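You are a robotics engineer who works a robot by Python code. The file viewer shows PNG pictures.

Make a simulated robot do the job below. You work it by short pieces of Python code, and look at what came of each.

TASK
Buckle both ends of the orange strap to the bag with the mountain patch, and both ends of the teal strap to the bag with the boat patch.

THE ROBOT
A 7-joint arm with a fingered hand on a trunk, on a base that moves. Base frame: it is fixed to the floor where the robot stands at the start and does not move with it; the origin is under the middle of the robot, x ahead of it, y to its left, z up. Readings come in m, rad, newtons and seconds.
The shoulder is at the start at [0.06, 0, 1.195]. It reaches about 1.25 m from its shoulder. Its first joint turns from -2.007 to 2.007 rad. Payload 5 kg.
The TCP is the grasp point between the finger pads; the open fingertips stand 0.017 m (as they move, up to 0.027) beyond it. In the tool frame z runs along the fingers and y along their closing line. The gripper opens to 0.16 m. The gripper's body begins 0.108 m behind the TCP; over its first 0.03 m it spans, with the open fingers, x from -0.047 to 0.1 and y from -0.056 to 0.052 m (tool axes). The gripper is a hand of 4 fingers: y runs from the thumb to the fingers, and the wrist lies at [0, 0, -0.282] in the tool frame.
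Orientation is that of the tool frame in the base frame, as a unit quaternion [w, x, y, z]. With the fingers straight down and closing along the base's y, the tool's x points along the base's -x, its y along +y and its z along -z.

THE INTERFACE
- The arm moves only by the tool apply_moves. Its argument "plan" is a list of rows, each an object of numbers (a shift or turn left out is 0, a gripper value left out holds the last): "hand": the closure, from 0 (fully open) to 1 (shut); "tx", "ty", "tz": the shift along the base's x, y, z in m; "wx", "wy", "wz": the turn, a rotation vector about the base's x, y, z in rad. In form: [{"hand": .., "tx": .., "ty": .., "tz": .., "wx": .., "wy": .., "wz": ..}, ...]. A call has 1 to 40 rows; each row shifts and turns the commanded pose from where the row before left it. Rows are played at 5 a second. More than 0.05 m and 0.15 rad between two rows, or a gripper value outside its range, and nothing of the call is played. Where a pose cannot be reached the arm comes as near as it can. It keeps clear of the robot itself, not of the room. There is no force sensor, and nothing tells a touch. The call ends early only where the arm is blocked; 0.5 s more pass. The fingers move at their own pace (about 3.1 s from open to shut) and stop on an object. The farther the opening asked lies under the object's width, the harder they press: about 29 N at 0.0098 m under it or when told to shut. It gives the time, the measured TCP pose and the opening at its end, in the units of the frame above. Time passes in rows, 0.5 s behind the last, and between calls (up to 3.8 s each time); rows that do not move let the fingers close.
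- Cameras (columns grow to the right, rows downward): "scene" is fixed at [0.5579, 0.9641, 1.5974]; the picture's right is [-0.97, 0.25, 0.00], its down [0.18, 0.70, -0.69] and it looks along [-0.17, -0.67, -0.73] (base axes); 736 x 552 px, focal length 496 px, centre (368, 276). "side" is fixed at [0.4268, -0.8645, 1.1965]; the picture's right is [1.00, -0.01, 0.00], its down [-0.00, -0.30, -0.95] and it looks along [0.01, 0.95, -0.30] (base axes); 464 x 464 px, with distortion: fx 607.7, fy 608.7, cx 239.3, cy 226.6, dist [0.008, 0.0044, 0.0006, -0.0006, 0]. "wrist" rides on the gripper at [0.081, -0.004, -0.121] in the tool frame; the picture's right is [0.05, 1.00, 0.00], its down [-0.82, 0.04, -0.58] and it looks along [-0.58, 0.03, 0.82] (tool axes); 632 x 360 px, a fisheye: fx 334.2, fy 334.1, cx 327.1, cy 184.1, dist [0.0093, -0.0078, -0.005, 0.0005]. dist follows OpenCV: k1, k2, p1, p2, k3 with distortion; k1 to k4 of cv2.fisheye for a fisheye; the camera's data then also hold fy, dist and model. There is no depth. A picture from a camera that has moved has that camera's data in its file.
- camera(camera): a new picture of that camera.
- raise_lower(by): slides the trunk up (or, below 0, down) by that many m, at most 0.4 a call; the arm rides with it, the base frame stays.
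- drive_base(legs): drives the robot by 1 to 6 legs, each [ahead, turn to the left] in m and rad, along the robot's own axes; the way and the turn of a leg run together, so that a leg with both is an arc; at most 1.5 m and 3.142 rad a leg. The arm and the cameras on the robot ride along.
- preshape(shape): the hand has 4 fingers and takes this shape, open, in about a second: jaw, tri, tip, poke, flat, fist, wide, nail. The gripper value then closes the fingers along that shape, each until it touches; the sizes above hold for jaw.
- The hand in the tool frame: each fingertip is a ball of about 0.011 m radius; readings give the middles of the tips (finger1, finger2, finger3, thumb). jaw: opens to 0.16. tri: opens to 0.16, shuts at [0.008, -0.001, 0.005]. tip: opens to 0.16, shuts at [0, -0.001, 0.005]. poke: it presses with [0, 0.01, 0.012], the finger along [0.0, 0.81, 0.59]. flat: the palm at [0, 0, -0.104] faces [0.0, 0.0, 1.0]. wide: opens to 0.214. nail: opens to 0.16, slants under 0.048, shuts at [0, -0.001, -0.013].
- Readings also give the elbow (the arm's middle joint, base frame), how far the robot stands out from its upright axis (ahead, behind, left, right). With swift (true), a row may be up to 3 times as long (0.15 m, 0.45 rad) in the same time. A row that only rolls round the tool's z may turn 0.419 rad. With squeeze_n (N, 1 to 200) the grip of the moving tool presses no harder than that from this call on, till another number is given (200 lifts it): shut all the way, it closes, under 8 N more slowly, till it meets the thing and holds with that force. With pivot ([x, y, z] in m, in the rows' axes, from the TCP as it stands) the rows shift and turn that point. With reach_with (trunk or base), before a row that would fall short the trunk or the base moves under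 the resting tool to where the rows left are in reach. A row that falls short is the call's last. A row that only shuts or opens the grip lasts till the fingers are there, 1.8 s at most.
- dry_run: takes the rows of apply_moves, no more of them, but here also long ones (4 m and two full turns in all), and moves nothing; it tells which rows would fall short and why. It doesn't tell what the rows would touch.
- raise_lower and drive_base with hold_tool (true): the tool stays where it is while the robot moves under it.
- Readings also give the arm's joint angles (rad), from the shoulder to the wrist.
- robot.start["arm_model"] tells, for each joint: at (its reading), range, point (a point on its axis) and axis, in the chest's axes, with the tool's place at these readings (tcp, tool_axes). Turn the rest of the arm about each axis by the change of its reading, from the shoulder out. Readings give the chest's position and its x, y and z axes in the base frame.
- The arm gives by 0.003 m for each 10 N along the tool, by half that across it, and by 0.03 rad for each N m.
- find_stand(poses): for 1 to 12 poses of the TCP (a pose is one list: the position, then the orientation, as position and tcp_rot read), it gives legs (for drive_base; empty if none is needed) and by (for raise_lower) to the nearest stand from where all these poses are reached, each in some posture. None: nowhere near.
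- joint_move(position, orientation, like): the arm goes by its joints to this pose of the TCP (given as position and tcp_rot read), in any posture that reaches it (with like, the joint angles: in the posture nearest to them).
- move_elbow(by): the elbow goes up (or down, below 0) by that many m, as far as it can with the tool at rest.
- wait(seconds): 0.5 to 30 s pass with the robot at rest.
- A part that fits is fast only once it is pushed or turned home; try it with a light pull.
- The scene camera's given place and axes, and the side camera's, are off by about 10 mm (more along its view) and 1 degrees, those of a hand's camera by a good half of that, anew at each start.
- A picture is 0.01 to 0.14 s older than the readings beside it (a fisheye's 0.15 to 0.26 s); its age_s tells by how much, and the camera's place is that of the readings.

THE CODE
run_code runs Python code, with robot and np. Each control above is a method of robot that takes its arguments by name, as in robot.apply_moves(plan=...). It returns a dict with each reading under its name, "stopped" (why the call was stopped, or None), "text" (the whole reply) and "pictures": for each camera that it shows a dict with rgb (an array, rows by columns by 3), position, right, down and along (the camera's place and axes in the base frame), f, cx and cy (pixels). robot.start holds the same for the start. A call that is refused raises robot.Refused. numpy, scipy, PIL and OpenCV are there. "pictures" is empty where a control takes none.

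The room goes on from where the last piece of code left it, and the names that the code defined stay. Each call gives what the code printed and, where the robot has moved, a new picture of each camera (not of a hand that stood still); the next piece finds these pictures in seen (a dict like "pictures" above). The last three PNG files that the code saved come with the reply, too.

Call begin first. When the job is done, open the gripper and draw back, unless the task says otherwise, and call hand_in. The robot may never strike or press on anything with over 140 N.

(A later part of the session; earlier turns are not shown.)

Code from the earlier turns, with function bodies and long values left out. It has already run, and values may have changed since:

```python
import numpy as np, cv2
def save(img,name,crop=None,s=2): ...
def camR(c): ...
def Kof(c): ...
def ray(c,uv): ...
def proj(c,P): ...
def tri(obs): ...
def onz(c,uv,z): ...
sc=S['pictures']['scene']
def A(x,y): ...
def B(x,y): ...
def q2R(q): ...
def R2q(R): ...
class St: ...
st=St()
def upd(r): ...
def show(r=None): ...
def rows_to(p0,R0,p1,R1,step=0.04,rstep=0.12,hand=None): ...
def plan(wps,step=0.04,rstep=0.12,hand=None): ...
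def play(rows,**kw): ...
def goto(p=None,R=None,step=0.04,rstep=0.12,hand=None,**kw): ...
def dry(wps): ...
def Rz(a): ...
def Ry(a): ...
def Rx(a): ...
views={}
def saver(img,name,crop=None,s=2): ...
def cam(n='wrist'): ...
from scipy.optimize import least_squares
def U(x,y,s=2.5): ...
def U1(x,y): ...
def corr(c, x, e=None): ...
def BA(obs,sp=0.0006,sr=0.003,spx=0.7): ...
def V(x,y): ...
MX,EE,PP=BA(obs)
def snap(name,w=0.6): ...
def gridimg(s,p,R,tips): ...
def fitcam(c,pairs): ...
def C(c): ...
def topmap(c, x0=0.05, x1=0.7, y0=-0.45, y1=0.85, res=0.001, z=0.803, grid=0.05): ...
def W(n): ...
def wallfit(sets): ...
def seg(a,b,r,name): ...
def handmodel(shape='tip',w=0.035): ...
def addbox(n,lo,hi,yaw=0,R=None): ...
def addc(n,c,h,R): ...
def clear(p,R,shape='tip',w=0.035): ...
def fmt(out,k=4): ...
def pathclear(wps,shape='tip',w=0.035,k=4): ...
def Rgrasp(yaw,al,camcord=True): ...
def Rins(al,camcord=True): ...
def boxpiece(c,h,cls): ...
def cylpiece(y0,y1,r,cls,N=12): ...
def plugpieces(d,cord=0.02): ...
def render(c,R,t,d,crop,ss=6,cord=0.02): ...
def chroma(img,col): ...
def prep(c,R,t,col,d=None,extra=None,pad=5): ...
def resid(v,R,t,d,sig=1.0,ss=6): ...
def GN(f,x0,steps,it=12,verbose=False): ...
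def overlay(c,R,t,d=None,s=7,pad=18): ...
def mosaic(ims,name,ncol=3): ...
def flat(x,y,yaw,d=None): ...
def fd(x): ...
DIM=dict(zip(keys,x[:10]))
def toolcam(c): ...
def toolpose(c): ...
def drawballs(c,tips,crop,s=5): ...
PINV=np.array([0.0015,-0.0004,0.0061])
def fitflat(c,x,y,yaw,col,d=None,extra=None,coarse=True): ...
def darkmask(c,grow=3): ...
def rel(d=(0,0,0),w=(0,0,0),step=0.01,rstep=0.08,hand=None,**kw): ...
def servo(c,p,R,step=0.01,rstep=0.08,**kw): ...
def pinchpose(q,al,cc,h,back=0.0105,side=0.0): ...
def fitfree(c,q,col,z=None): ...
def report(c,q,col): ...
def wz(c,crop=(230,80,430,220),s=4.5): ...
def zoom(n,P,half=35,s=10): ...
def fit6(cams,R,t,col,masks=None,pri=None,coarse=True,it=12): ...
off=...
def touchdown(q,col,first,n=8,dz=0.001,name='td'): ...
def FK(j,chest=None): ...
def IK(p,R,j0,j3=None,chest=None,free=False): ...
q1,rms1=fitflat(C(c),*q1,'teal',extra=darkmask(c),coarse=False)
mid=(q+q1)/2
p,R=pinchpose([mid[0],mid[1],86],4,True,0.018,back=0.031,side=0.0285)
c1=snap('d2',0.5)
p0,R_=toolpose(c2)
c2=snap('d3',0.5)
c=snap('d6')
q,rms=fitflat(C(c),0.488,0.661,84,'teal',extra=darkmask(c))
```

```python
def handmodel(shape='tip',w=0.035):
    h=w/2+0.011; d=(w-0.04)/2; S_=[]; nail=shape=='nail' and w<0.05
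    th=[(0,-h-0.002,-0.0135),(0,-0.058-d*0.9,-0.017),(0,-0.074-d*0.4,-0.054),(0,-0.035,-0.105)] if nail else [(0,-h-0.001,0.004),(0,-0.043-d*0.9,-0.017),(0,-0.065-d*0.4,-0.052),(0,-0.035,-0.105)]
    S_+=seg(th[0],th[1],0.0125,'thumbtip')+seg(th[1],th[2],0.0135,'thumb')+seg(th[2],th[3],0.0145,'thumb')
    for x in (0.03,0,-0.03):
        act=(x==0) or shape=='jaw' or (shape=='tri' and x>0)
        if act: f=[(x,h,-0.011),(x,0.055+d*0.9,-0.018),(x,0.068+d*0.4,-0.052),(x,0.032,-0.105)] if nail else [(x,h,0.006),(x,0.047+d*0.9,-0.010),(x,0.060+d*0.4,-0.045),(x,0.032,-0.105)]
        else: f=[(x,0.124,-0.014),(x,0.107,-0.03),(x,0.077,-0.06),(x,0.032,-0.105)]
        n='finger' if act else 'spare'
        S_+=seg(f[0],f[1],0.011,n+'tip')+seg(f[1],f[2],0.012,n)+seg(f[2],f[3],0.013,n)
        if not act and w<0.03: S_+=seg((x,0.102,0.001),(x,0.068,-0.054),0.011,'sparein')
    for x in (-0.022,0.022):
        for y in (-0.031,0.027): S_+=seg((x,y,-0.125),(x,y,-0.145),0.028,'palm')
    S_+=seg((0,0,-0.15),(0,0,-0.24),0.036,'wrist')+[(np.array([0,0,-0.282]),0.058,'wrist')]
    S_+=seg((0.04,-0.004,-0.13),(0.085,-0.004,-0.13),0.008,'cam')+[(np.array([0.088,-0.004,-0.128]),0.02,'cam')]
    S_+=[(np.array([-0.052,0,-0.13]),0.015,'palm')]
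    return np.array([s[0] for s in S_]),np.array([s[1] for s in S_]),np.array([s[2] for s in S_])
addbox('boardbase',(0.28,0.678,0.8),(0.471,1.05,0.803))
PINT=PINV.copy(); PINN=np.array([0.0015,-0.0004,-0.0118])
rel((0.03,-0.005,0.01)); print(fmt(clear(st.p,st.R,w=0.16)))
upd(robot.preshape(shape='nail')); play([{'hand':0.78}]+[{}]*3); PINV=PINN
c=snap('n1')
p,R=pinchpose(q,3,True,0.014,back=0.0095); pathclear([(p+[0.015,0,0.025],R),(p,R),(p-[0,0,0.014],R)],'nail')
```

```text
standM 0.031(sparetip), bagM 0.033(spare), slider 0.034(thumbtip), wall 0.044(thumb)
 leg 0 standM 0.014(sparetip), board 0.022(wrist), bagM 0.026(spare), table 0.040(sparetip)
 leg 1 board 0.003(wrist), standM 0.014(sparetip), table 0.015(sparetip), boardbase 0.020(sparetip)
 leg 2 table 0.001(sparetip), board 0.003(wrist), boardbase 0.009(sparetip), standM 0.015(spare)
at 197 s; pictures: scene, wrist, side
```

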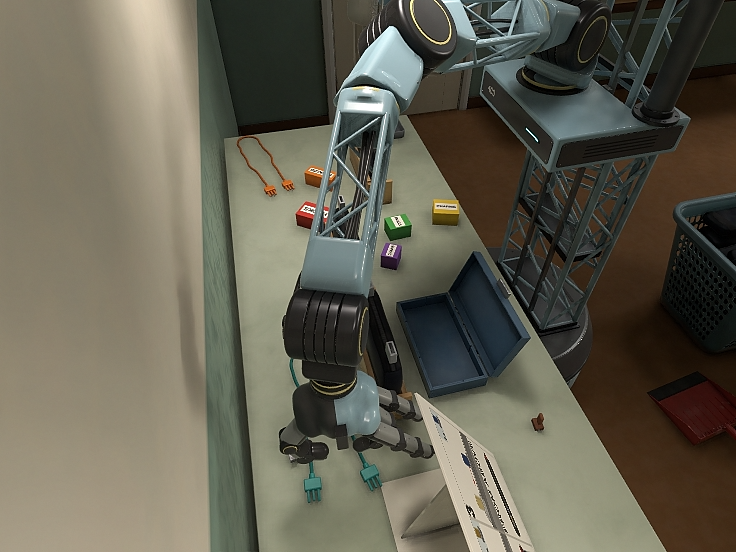

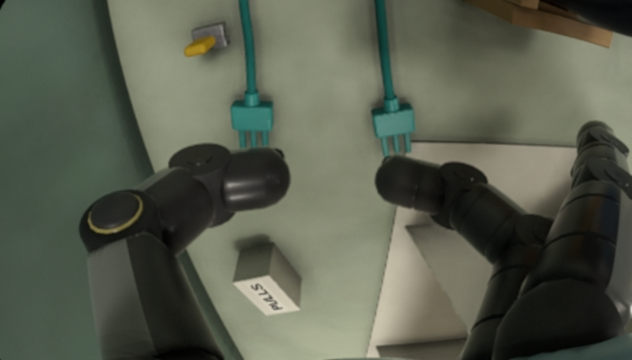

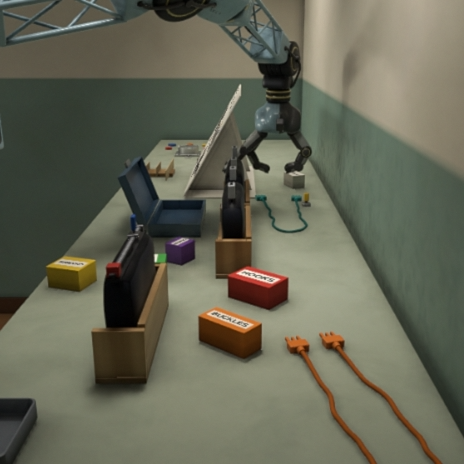

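```python
servo(c,p+[0.012,-0.002,0.02],R,step=0.008); c=snap('n2'); q=report(c,q,'teal')
p,R=pinchpose(q,2,True,0.012,back=0.0095); R=R@Rx(0.5)
servo(c,p,R,step=0.006); c=snap('n3'); q=report(c,q,'teal'); show()
mosaic([wz(c,(170,60,460,260),4)],'a.png')
```

```text
q [  0.4802   0.6645 101.2574] rms 0.056 pinch: back 0.0142 right 0.0124 z 0.8464 | free: back 0.0140 right 0.0124 above axis 0.0413 uv [353.56 153.99] tcpz 0.8327
q [  0.4793   0.6644 101.5371] rms 0.069 pinch: back 0.0095 right -0.0014 z 0.8221 | free: back 0.0082 right -0.0014 above axis 0.0153 uv [329.62 172.45] tcpz 0.8091
t 201.6 pos [0.4804, 0.6588, 0.8091] q [-0.015, 0.773, -0.634, -0.011] w 0.0357 stopped None
  j [-0.463, 1.375, 0.862, 0.99, -0.956, 1.091, -2.098] elbow [0.3097, 0.2533, 1.2639] tips [[0.0299, 0.1246, -0.0148], [0.0005, 0.0282, -0.0118], [-0.0294, 0.123, -0.0126], [0.0004, -0.0312, -0.0143]]
at 202 s; pictures: scene, wrist, side, a.png
```

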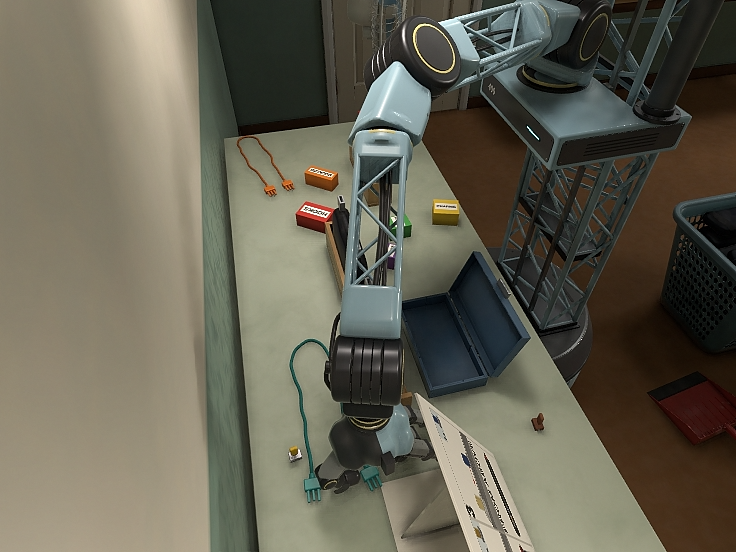

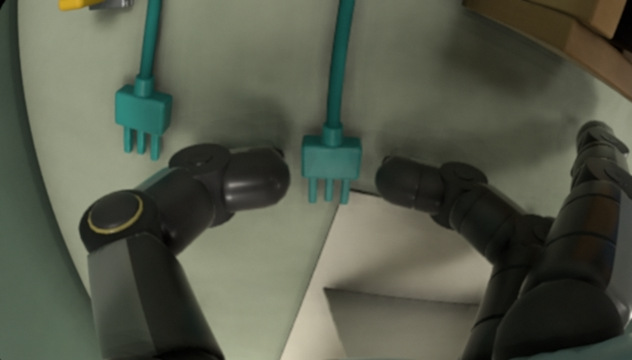

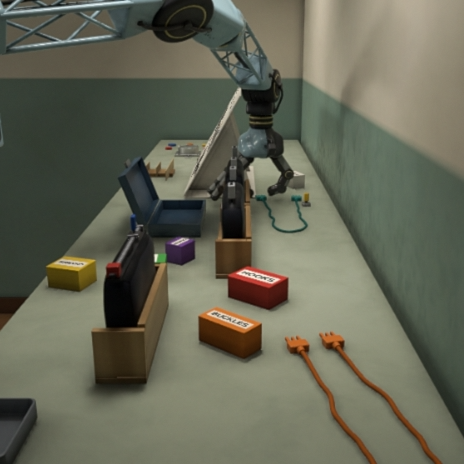

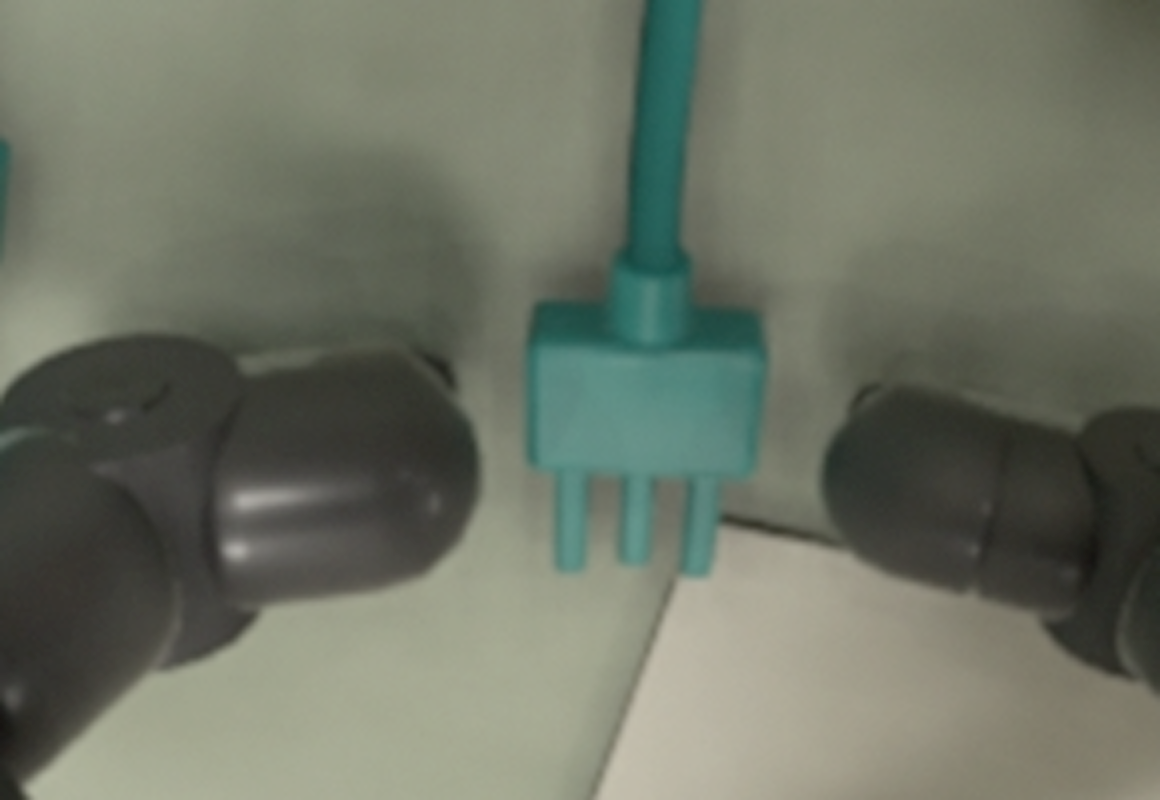

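```python
def pinchpose(q,al,cc,h,back=0.0095,side=0.0,roll=0.0):
    R=Rgrasp(q[2],al,cc)@Rx(-roll); a=np.array([np.cos(np.radians(q[2])),np.sin(np.radians(q[2])),0])
    P=np.array([q[0],q[1],0.8115+h])-a*back+R[:,1]*side; return P-R@PINV,R
p,R=pinchpose(q,2,True,0.007,back=0.0105,roll=0.5)
servo(c,p,R,step=0.004); c=snap('n3'); q=report(c,q,'teal')
def touchdown(q,col,first,n=9,dz=0.0012,name='td'):
    if first: rel((0,0,-first),step=0.003)
    c=snap(name,0.5); q=report(c,q,col); uv=proj(C(c),flat(*q)[1])[0]
    for i in range(n):
        rel((0,0,-dz)); c=snap(name,0.5); q=report(c,q,col); uv2=proj(C(c),flat(*q)[1])[0]
        if abs(uv2[1]-uv[1])<0.3*dz*1000 and (toolpose(c)[0]+toolpose(c)[1]@PINV)[2]<0.8155: break
        uv=uv2
    return q,c
q,c=touchdown(q,'teal',0.002); show()
mosaic([wz(c,(170,100,460,260),4),zoom('side',st.p,30,10)],'a.png',1)
```

```text
q [  0.4807   0.6663 101.6693] rms 0.074 pinch: back 0.0105 right 0.0004 z 0.8190 | free: back 0.0086 right 0.0002 above axis 0.0116 uv [332.42 177.93] tcpz 0.8062
q [  0.48     0.6657 101.6093] rms 0.068 pinch: back 0.0110 right 0.0002 z 0.8169 | free: back 0.0092 right 0.0000 above axis 0.0098 uv [332.   181.45] tcpz 0.8049
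q [  0.4793   0.6646 101.6391] rms 0.067 pinch: back 0.0106 right 0.0012 z 0.8147 | free: back 0.0091 right 0.0011 above axis 0.0080 uv [334.41 183.65] tcpz 0.8033
q [  0.4802   0.6635 101.6996] rms 0.062 pinch: back 0.0105 right 0.0009 z 0.8131 | free: back 0.0099 right 0.0009 above axis 0.0076 uv [333.91 185.51] tcpz 0.8022
q [  0.4793   0.6666 101.6341] rms 0.078 pinch: back 0.0122 right 0.0013 z 0.8141 | free: back 0.0093 right 0.0011 above axis 0.0057 uv [334.36 187.24] tcpz 0.8009
q [  0.4804   0.6648 101.7762] rms 0.069 pinch: back 0.0109 right 0.0005 z 0.8119 | free: back 0.0090 right 0.0003 above axis 0.0048 uv [332.9  187.74] tcpz 0.7993
q [  0.4804   0.6647 101.6952] rms 0.067 pinch: back 0.0112 right 0.0002 z 0.8115 | free: back 0.0096 right 0.0001 above axis 0.0047 uv [332.38 188.86] tcpz 0.7988
q [  0.4797   0.665  101.6137] rms 0.065 pinch: back 0.0105 right 0.0006 z 0.8103 | free: back 0.0090 right 0.0004 above axis 0.0037 uv [333.22 189.29] tcpz 0.7984
q [  0.4797   0.6651 101.5779] rms 0.066 pinch: back 0.0105 right 0.0005 z 0.8104 | free: back 0.0092 right 0.0004 above axis 0.0039 uv [333.09 189.15] tcpz 0.7984
t 210.9 pos [0.4831, 0.6565, 0.7984] q [-0.009, 0.776, -0.631, -0.018] w 0.0355 stopped None
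  j [-0.469, 1.401, 0.864, 0.951, -0.944, 1.107, -2.133] elbow [0.3102, 0.2562, 1.2541] tips [[0.0299, 0.1246, -0.0148], [0.0005, 0.0282, -0.0118], [-0.0294, 0.123, -0.0126], [-0.0006, -0.0302, -0.0143]]
at 211 s; pictures: scene, wrist, side, a.png
```

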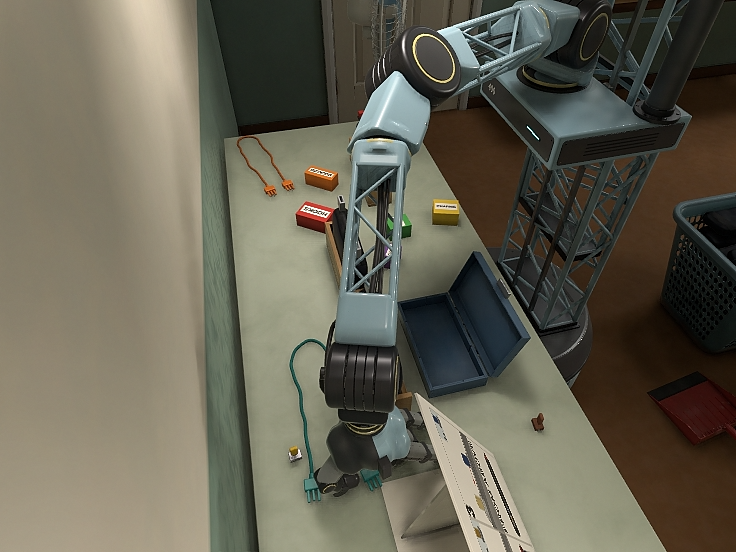

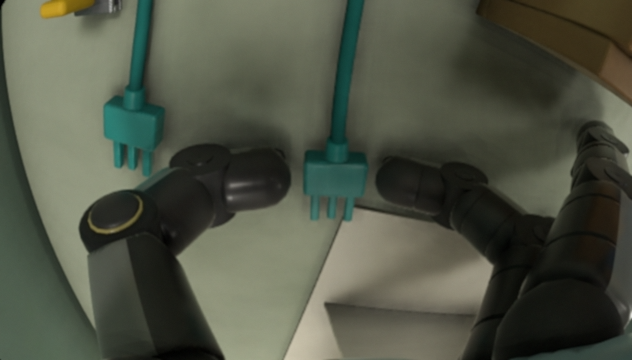

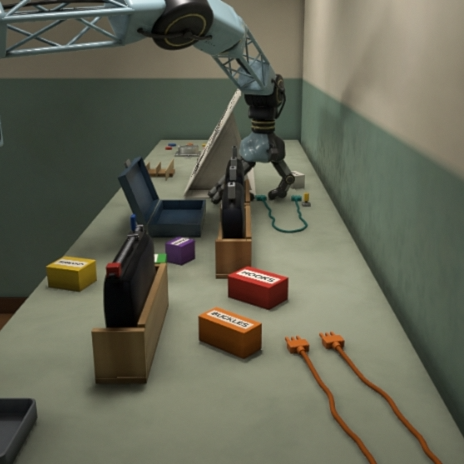

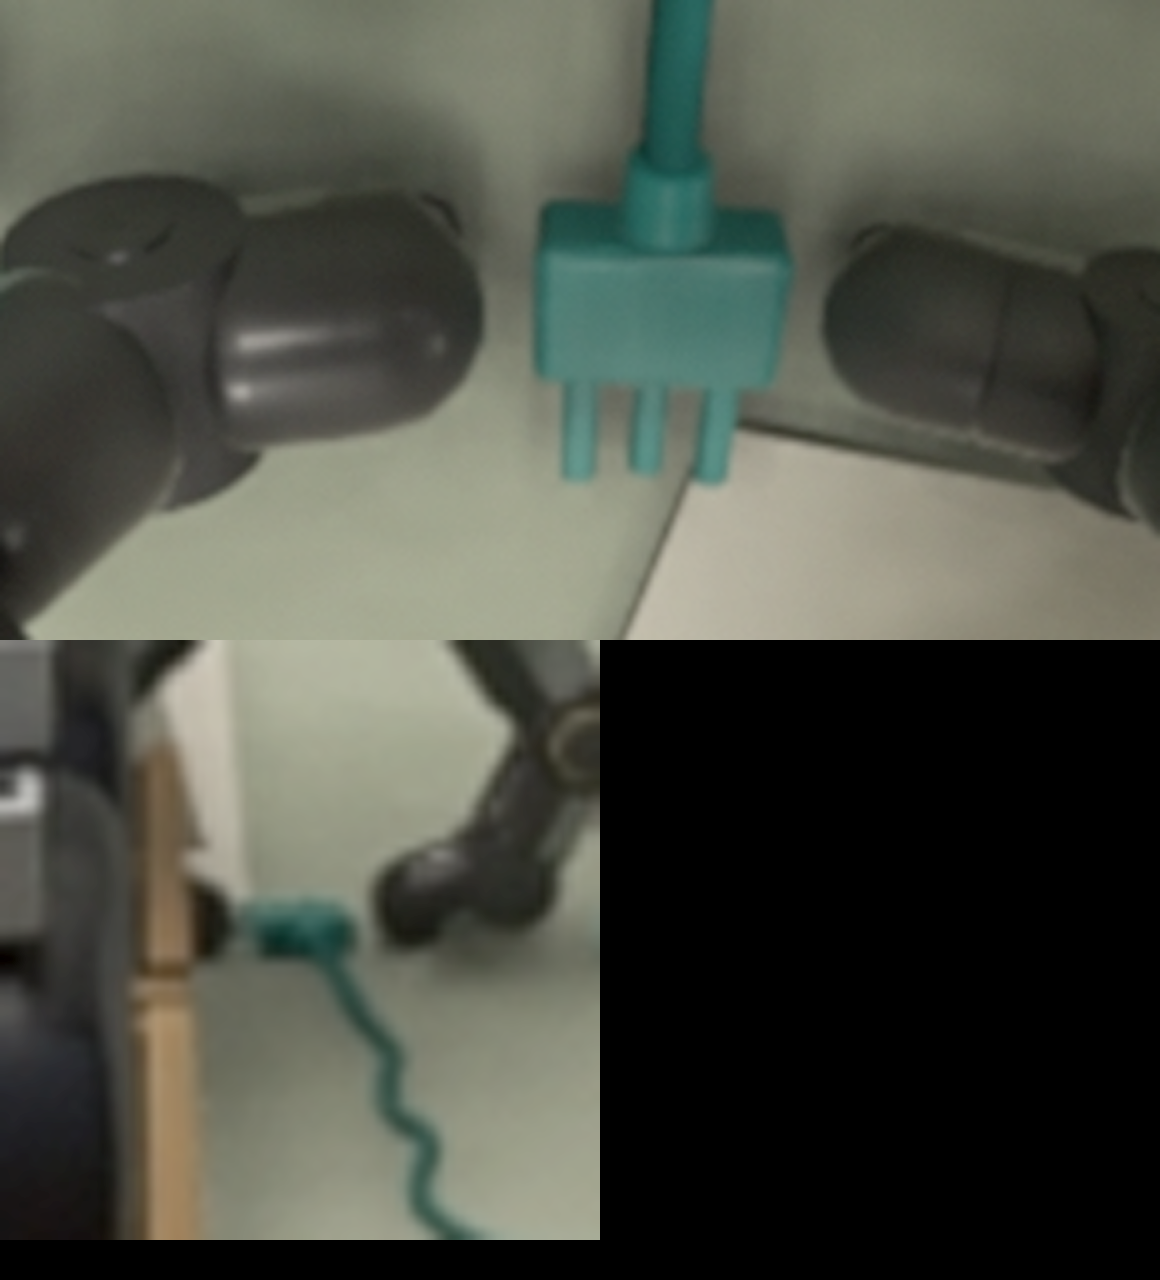

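```python
rel((0,0,0.0008))
play([{'hand':1.0}]+[{}]*8,squeeze_n=5); c1=snap('g1',0.6); show()
rel((0.002,-0.002,0.012),step=0.004); c2=snap('g2',0.6); show()
play([{}]*5,squeeze_n=12); c3=snap('g3',2.0); show()
mosaic([wz(x,(260,120,400,240),4.5) for x in (c1,c2,c3)],'a.png',3)
```

```text
t 214.0 pos [0.4802, 0.6569, 0.7998] q [0.0, 0.775, -0.631, -0.024] w 0.0227 stopped None
  j [-0.469, 1.408, 0.873, 0.935, -0.929, 1.129, -2.15] elbow [0.3079, 0.2562, 1.2506] tips [[0.0301, 0.1129, -0.0066], [0.0007, 0.0201, -0.012], [-0.0309, 0.1121, -0.0038], [-0.0002, -0.0261, -0.0143]]
t 215.9 pos [0.4843, 0.655, 0.8099] q [-0.007, 0.776, -0.631, -0.018] w 0.0227 stopped None
  j [-0.464, 1.389, 0.867, 0.955, -0.934, 1.121, -2.14] elbow [0.3117, 0.2504, 1.2578] tips [[0.03, 0.1034, -0.0001], [0.0007, 0.0201, -0.012], [-0.0302, 0.1059, 0.0], [-0.0002, -0.0261, -0.0143]]
t 218.9 pos [0.4841, 0.6554, 0.8106] q [-0.004, 0.775, -0.631, -0.021] w 0.0213 stopped None
  j [-0.464, 1.391, 0.869, 0.948, -0.93, 1.126, -2.143] elbow [0.307, 0.254, 1.26] tips [[0.03, 0.0986, 0.0023], [0.0007, 0.0201, -0.012], [-0.0301, 0.1057, 0.0011], [-0.0001, -0.0253, -0.014]]
at 219 s; pictures: scene, wrist, side, a.png
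```

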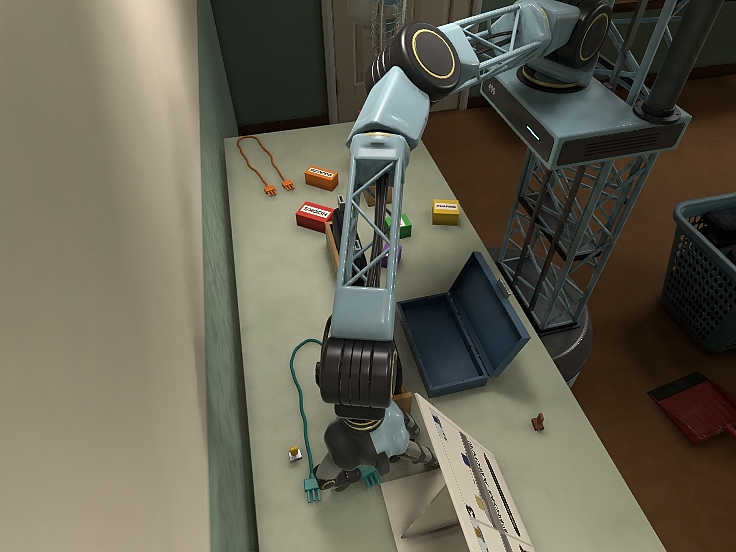

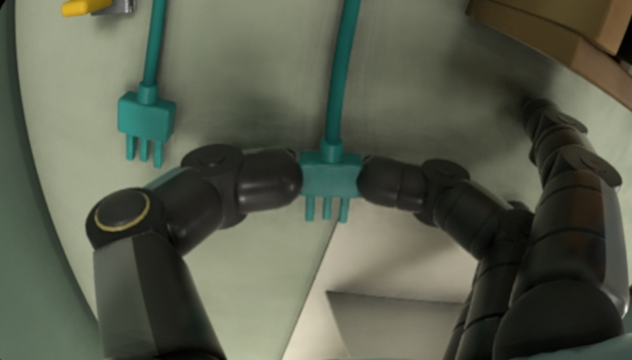

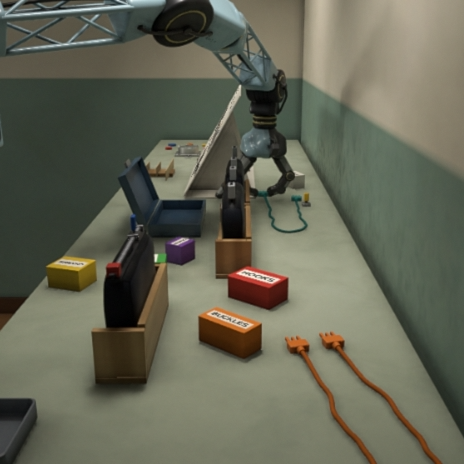

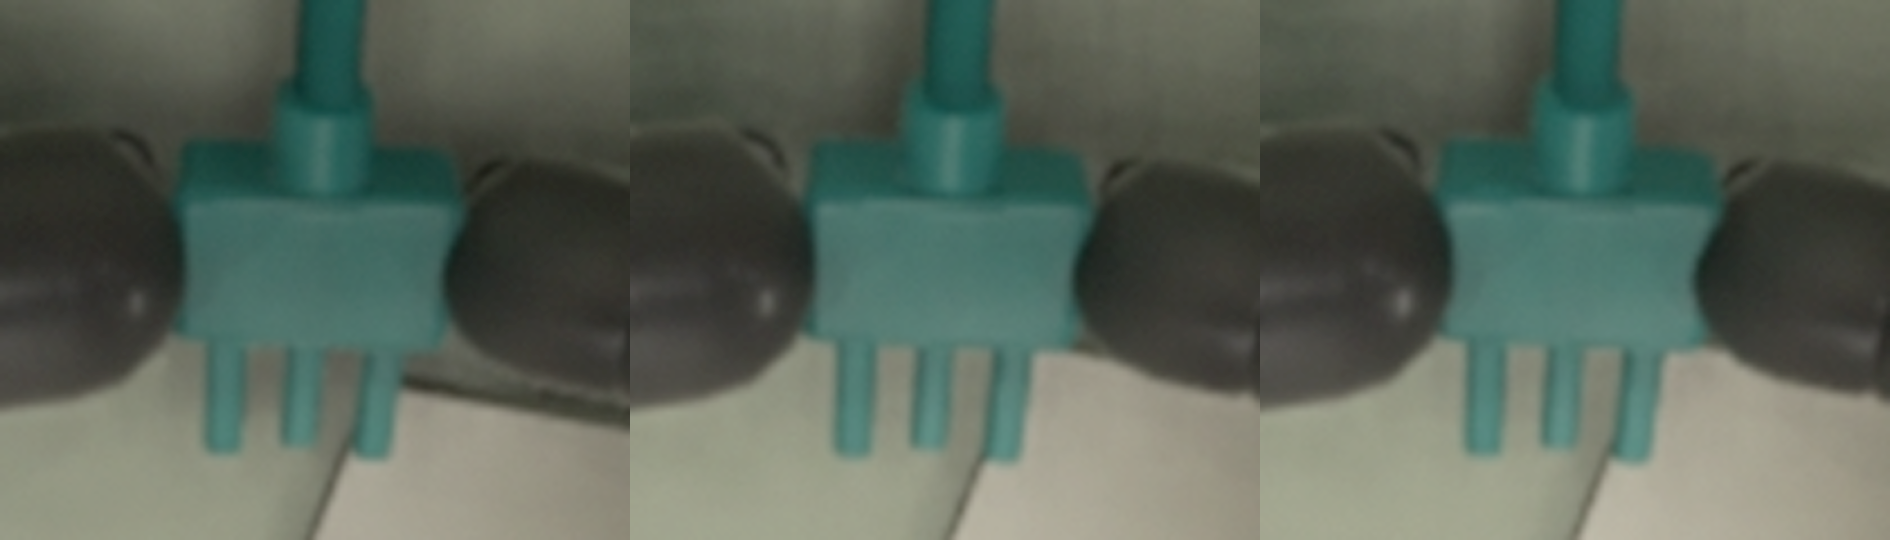

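```python
Rg=Rgrasp(90,2)
wps=[([0.49,0.652,0.83],None),([0.52,0.645,0.85],Rgrasp(95,2)),([0.545,0.635,0.88],Rg),([0.55,0.62,0.92],Rg)]
pathclear(wps,'nail',w=0.024)
ims=[wz(views['g3'],(260,100,400,240),3)]
for w_ in wps:
    play(plan([w_],step=0.008,rstep=0.04)); c=snap('l',0.5); print(st.p,st.r['gripper_width']); ims.append(wz(c,(260,100,400,240),3))
    if st.r['gripper_width']<0.019: break
ims.append(zoom('side',st.p,60,3.5))
mosaic(ims,'a.png',3)
```

```text
leg 0 table -0.000(sparein), boardbase 0.006(sparein), board 0.007(wrist), standM 0.008(sparetip)
 leg 1 standM 0.008(sparetip), board 0.018(wrist), table 0.019(sparein), bagM 0.020(spare)
 leg 2 standM 0.014(sparetip), bagM 0.024(spare), table 0.037(sparein), boardbase 0.038(sparein)
 leg 3 bagM 0.011(sparetip), standM 0.016(sparein), S4 0.027(sparetip), wall 0.041(thumb)
[0.4894 0.6507 0.8281] 0.0213
[0.5203 0.647  0.85  ] 0.0213
[0.5447 0.6332 0.8809] 0.0213
[0.5513 0.6211 0.9183] 0.0213
at 227 s; pictures: scene, wrist, side, a.png
```

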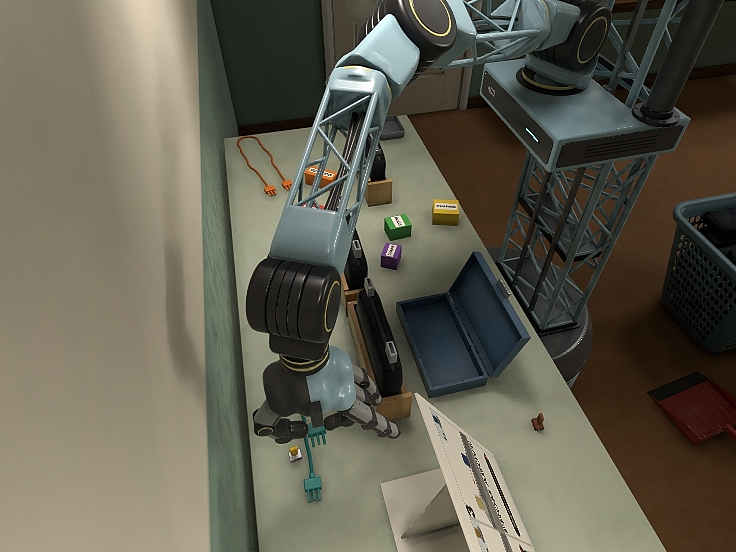

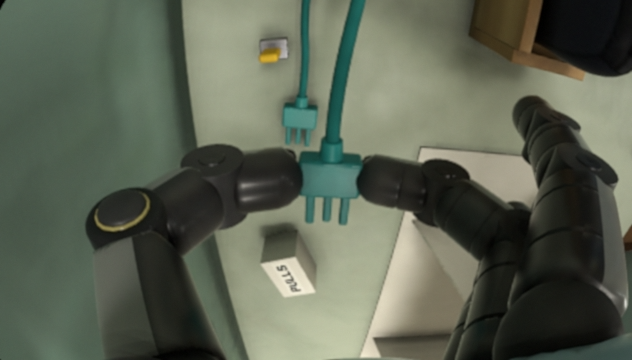

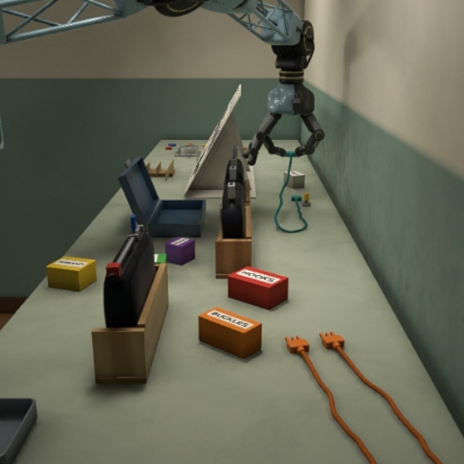

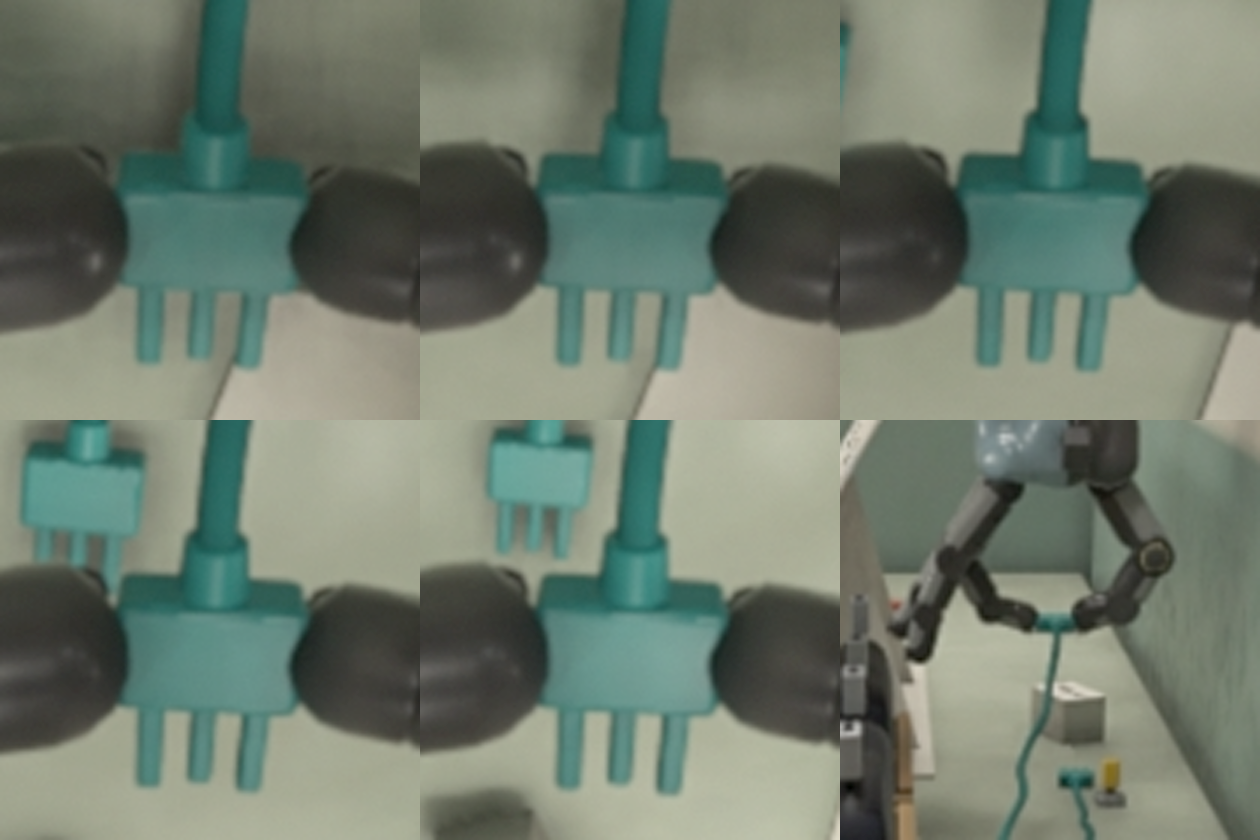

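```python
wps=[([0.56,0.585,0.985],Rgrasp(90,2)),([0.55,0.46,0.99],Rgrasp(95,2)),([0.52,0.36,0.99],Rgrasp(110,2)),([0.46,0.31,0.985],Rgrasp(115,2))]
pathclear(wps,'nail',w=0.024); dry(wps+[([0.411,0.29,0.955],Rgrasp(115,2)),([0.411,0.29,0.955],Rgrasp(115,40)),([0.43,0.29,1.0],Rgrasp(115,40)),([0.43,0.29,1.0],Rins(35))])
ims=[]
for w_ in wps:
    play(plan([w_],step=0.012,rstep=0.05)); c=snap('l',0.5); print(st.p,st.r['gripper_width']); ims.append(wz(c,(260,100,400,240),3)); ims.append(zoom('side',st.p-[0,0,0.07],70,3))
    if st.r['gripper_width']<0.019: break
mosaic(ims,'a.png',4)
```

```text
leg 0 bagM 0.009(sparetip), S4 0.013(sparetip), wall 0.031(thumb), standM 0.034(sparein)
 leg 1 wall 0.031(thumb), S4 0.031(sparein), S3 0.034(sparein), bagM 0.047(sparein)
 leg 2 S3 0.020(sparein), S2 0.023(sparein), wall 0.039(thumb), S4 0.046(sparein)
 leg 3 S2 0.017(sparein), S3 0.028(sparein), bagB 0.043(sparein), bagM 0.049(sparein)
every row is in reach
fingertips at the last pose, as now bent (base frame): [[0.448, 0.194, 1.023], [0.419, 0.27, 1.008], [0.41, 0.185, 0.976], [0.418, 0.315, 1.01]]
[0.5592 0.5858 0.9876] 0.0213
[0.5493 0.4587 0.9881] 0.0213
[0.5199 0.3589 0.9891] 0.0213
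[0.4596 0.3095 0.987 ] 0.0213
at 239 s; pictures: scene, wrist, side, a.png
```

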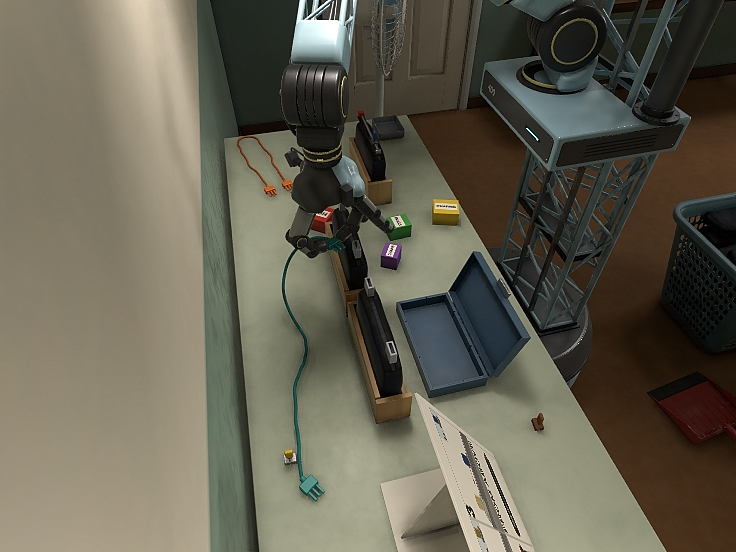

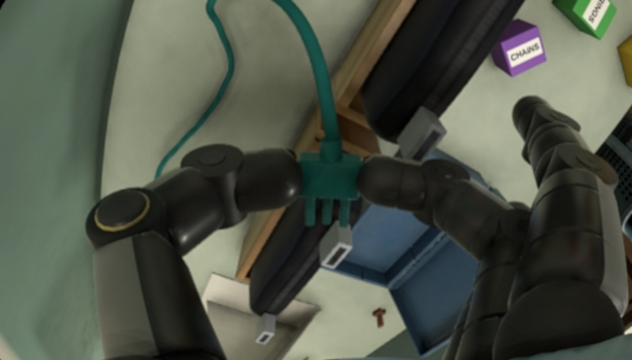

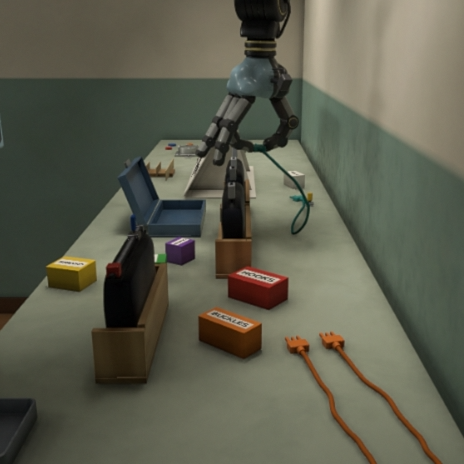

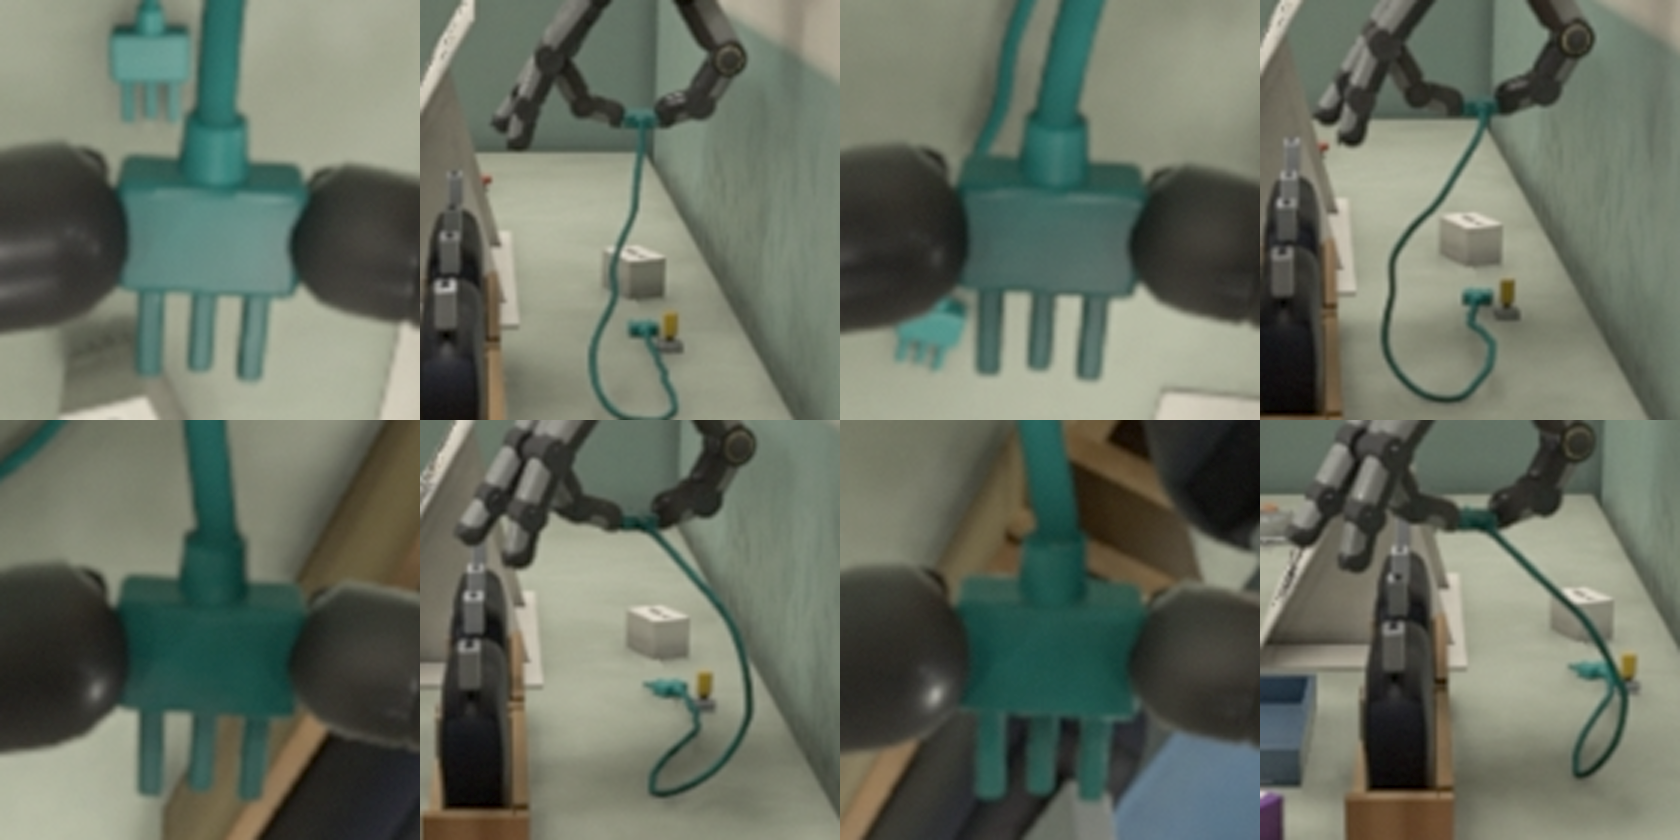

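```python
s=cam('scene')
a=topmap(sc,0.52,0.66,0.54,0.72,0.0003,grid=0.02); b=topmap(s,0.52,0.66,0.54,0.72,0.0003,grid=0.02)
def inhand(c,R,t,col,coarse=False,mask=None):
    tc=toolcam(c); R,t,sd,rms=fit6([tc],R,t,col,masks=[ballmask(c) if mask is None else mask],coarse=coarse); return R,t,rms
def ballmask(c,grow=2.5):
    tc=toolcam(c); m=np.ones(c['rgb'].shape[:2],np.uint8)
    for i,r,sg in((1,0.0108,1),(3,0.0122,-1)):
        for k in np.linspace(0,0.03,7):
            t=c['tips'][i]+off+[0,sg*k,0]; uv=proj(tc,t)[0]; rr=334*r/np.linalg.norm(t-tc['position'])+grow
            cv2.circle(m,tuple(np.round(uv).astype(int)),int(rr),0,-1)
    return m>0
def desc(R,t):
    a=R[:,1]; pin=R.T@(PINV-t)
    return 'alpha %.1f  yaw %.1f roll %.1f  pinch in plug frame'%(np.degrees(np.arctan2(a[2],abs(a[0]))),np.degrees(np.arcsin(a[1])),np.degrees(np.arcsin(R[1,2])))+str(pin)
Rh=Rgrasp(90,2).T@Rz(0); th=PINV-Rh@np.array([0,-0.0095,0.004])
ims=[]
for n in ('g3','l'):
    Rh,th,rms=inhand(views[n],Rh,th,'teal'); print(n,desc(Rh,th),rms); ims.append(overlay(toolcam(views[n]),Rh,th,s=5))
mosaic([a,b]+ims,'a.png',2)
```

```text
g3 alpha 1.0  yaw -0.5 roll -1.1  pinch in plug frame[-0.0019 -0.0097  0.004 ] 0.06759528406024881
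l alpha -6.7  yaw -0.6 roll -4.3  pinch in plug frame[-0.0022 -0.0099  0.0031] 0.1323794342231102
at 239 s; pictures: a.png
```

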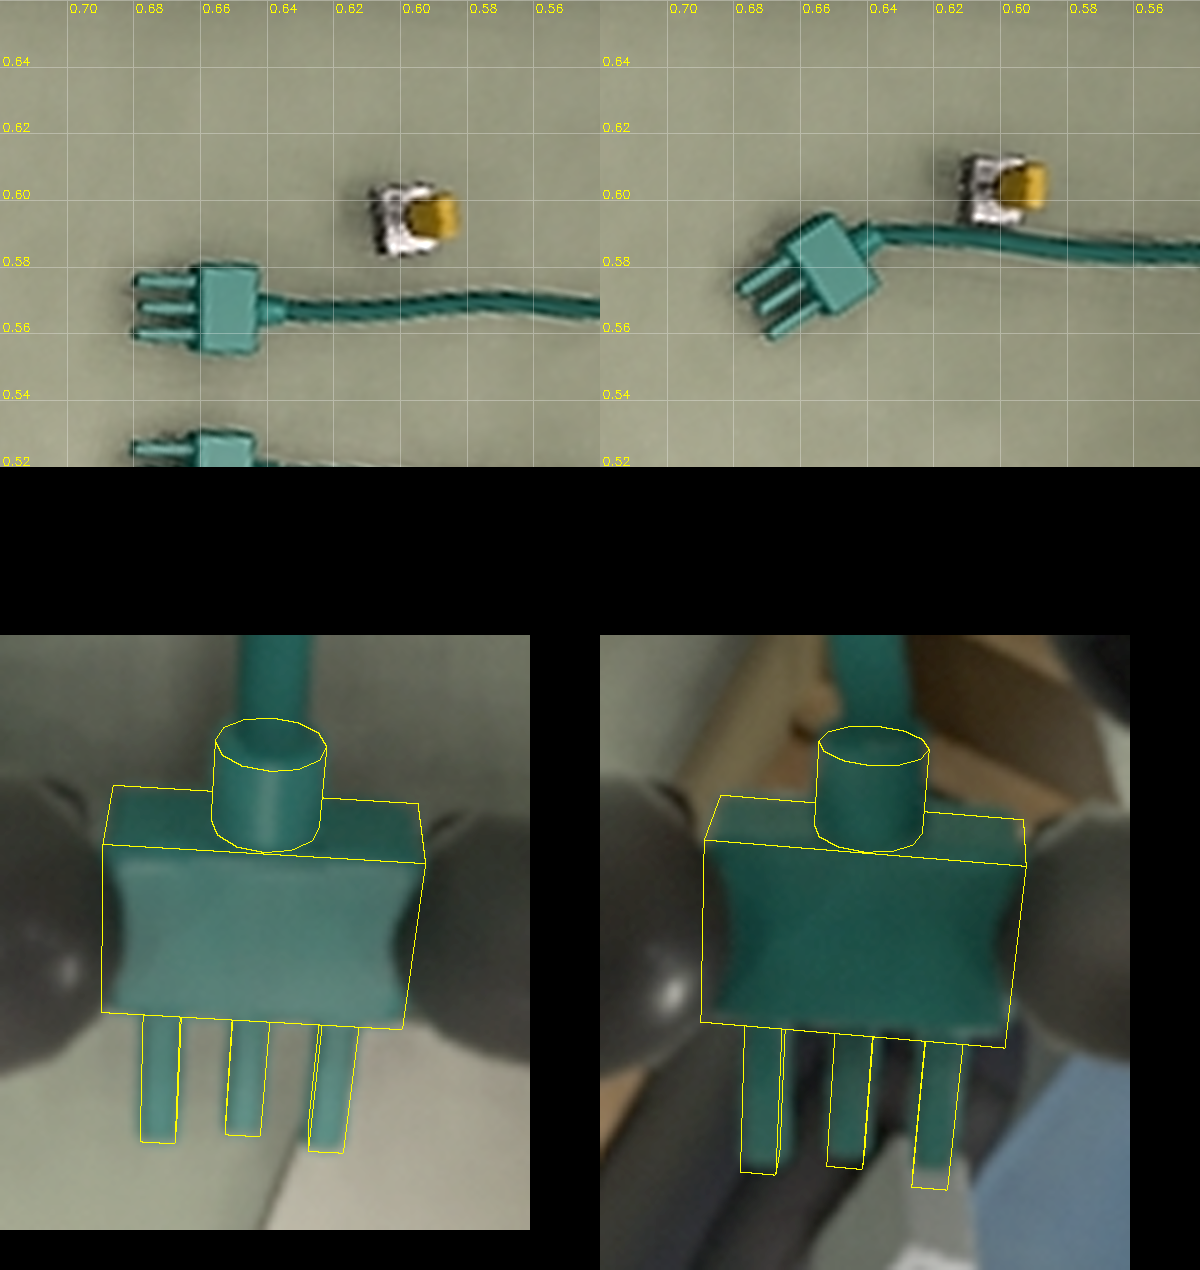

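```python
from scipy.ndimage import map_coordinates
def chroma(img,col):
    im=img.astype(np.float32); r,g,b=im[...,0],im[...,1],im[...,2]
    if col=='teal': return np.maximum(0,(g-r)-np.maximum(0,b-g)-0.04*g)
    return np.maximum(0,r-g*0.6-b*0.4-0.3*g)
SD=dict(ow=.031,ot=.014,iw=.024,it=.0075)
def rect(P,yaw,w,t,dz=0):
    return P+np.array([[-t/2,-w/2,dz],[t/2,-w/2,dz],[t/2,w/2,dz],[-t/2,w/2,dz]])@Rz(yaw).T
def sockedges(P,yaw,d):
    E=[]
    for w,t,sg in((d['ow'],d['ot'],1),(d['iw'],d['it'],-1)):
        Vv=rect(P,yaw,w,t)
        for i in range(4):
            a,b=Vv[i],Vv[(i+1)%4]; n=9 if i%2 else 4; out=np.cross(b-a,[0,0,1]); out/=np.linalg.norm(out)
            for s in np.linspace(0.2,0.8,n): E.append((a+(b-a)*s,(b-a)/np.linalg.norm(b-a),out*sg))
    return [np.array(x) for x in zip(*E)]
def findedges(c,P,yaw,d,rng=3,mask=None):
    g=cv2.GaussianBlur(c['rgb'].astype(np.float32).mean(2),(0,0),0.6); X,T,O=sockedges(P,yaw,d)
    uv=proj(c,X); tt=proj(c,X+T*1e-3)-uv; tt/=np.linalg.norm(tt,axis=1)[:,None]; nn=np.c_[-tt[:,1],tt[:,0]]
    nn*=np.sign(((proj(c,X+O*1e-3)-uv)*nn).sum(1))[:,None]
    ss=np.arange(-rng,rng+.01,0.1); res=[]
    for k in range(len(X)):
        u,v=uv[k].round().astype(int)
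        if not(3<u<g.shape[1]-4 and 3<v<g.shape[0]-4) or (mask is not None and not mask[v,u]): continue
        pr=lambda o:np.mean([map_coordinates(g,(uv[k]+np.outer(ss+o,nn[k])+tt[k]*e)[:,::-1].T,order=1) for e in(-1,0,1)],0)
        gr=pr(-0.5)-pr(0.5); i=gr.argmax()
        if gr[i]>4 and 0<i<len(ss)-1:
            w=np.maximum(gr-0.7*gr[i],0)*(abs(ss-ss[i])<1.5); res.append((k,uv[k]+nn[k]*(w@ss/w.sum()),nn[k]))
    return res
def fitsock(cams,P,yaw=-0.6,d=None,free='xy',masks=None,rngs=(4,2.5,2)):
    d=dict(d or SD); P=np.array(P,float); masks=masks or [None]*len(cams)
    for rng in rngs:
        ed=[findedges(c,P,yaw,d,rng,m) for c,m in zip(cams,masks)]
        def un(x): return P+x[:3]*['x' in free,'y' in free,'z' in free],yaw+x[3]*100*('a' in free),{k:v+x[4+i]*('d' in free) for i,(k,v) in enumerate(d.items())}
        def f(x):
            X=sockedges(*un(x))[0]; r=[x*20]
            for c,e in zip(cams,ed):
                uv=proj(c,X); r.append(np.array([(uv[k]-m)@n for k,m,n in e]))
            return np.concatenate(r)
        s=least_squares(f,np.zeros(8),loss='soft_l1',f_scale=0.5,x_scale=1e-3); P,yaw,d=un(s.x)
    return P,yaw,d,np.median(abs(s.fun[8:])),len(s.fun)-8
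def socko(c,P,yaw=-0.6,d=None,s=7,half=45,plug=None):
    d=d or SD; u,v=proj(c,P)[0].astype(int); H,Wd=c['rgb'].shape[:2]; crop=(max(0,u-half),max(0,v-half),min(Wd,u+half),min(H,v+half)); im=wz(c,crop,s)
    for w,t in((d['ow'],d['ot']),(d['iw'],d['it'])):
        cv2.polylines(im,[np.round((proj(c,rect(P,yaw,w,t))-crop[:2]+.5)*s-.5).astype(np.int32)],True,(255,0,0),1)
    if plug is not None:
        lab=render(c,*plug,DIM,crop,s,0).astype(int); e=np.zeros(lab.shape,bool); e[1:]|=lab[1:]!=lab[:-1]; e[:,1:]|=lab[:,1:]!=lab[:,:-1]; im[e]=(255,255,0)
    return im
ims=[]
for n,k in(('s1','1'),('s4','3'),('s5','3'),('s7','2'),('s8','4'),('s4','4')):
    P,yaw,d,e,nn=fitsock([W(n)],PP['S'+k],free='xyad'); print(n,k,P,round(yaw,1),np.array(list(d.values())),e,nn); ims.append(socko(W(n),P,yaw,d,half=40))
mosaic(ims,'a.png',3)
```

```text
s1 1 [0.4096 0.1472 0.9586] -0.6 [0.0264 0.0109 0.0207 0.0057] 0.1540791597749777 52
s4 3 [0.4123 0.3908 0.9591] -0.5 [0.0263 0.0116 0.0208 0.0057] 0.12099592530580236 42
s5 3 [0.4123 0.3904 0.9591] -0.2 [0.0268 0.0115 0.0203 0.0053] 0.13083157616470614 52
s7 2 [0.412  0.2909 0.9583] 1.3 [0.0274 0.0134 0.0205 0.0053] 0.5494183808754677 51
s8 4 [0.4134 0.5368 0.9584] 0.4 [0.0266 0.0105 0.0204 0.0054] 0.1569542165237397 52
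s4 4 [0.4138 0.5363 0.9584] -0.6 [0.027  0.0174 0.0207 0.0055] 0.14860963106853622 39
at 239 s; pictures: a.png
```

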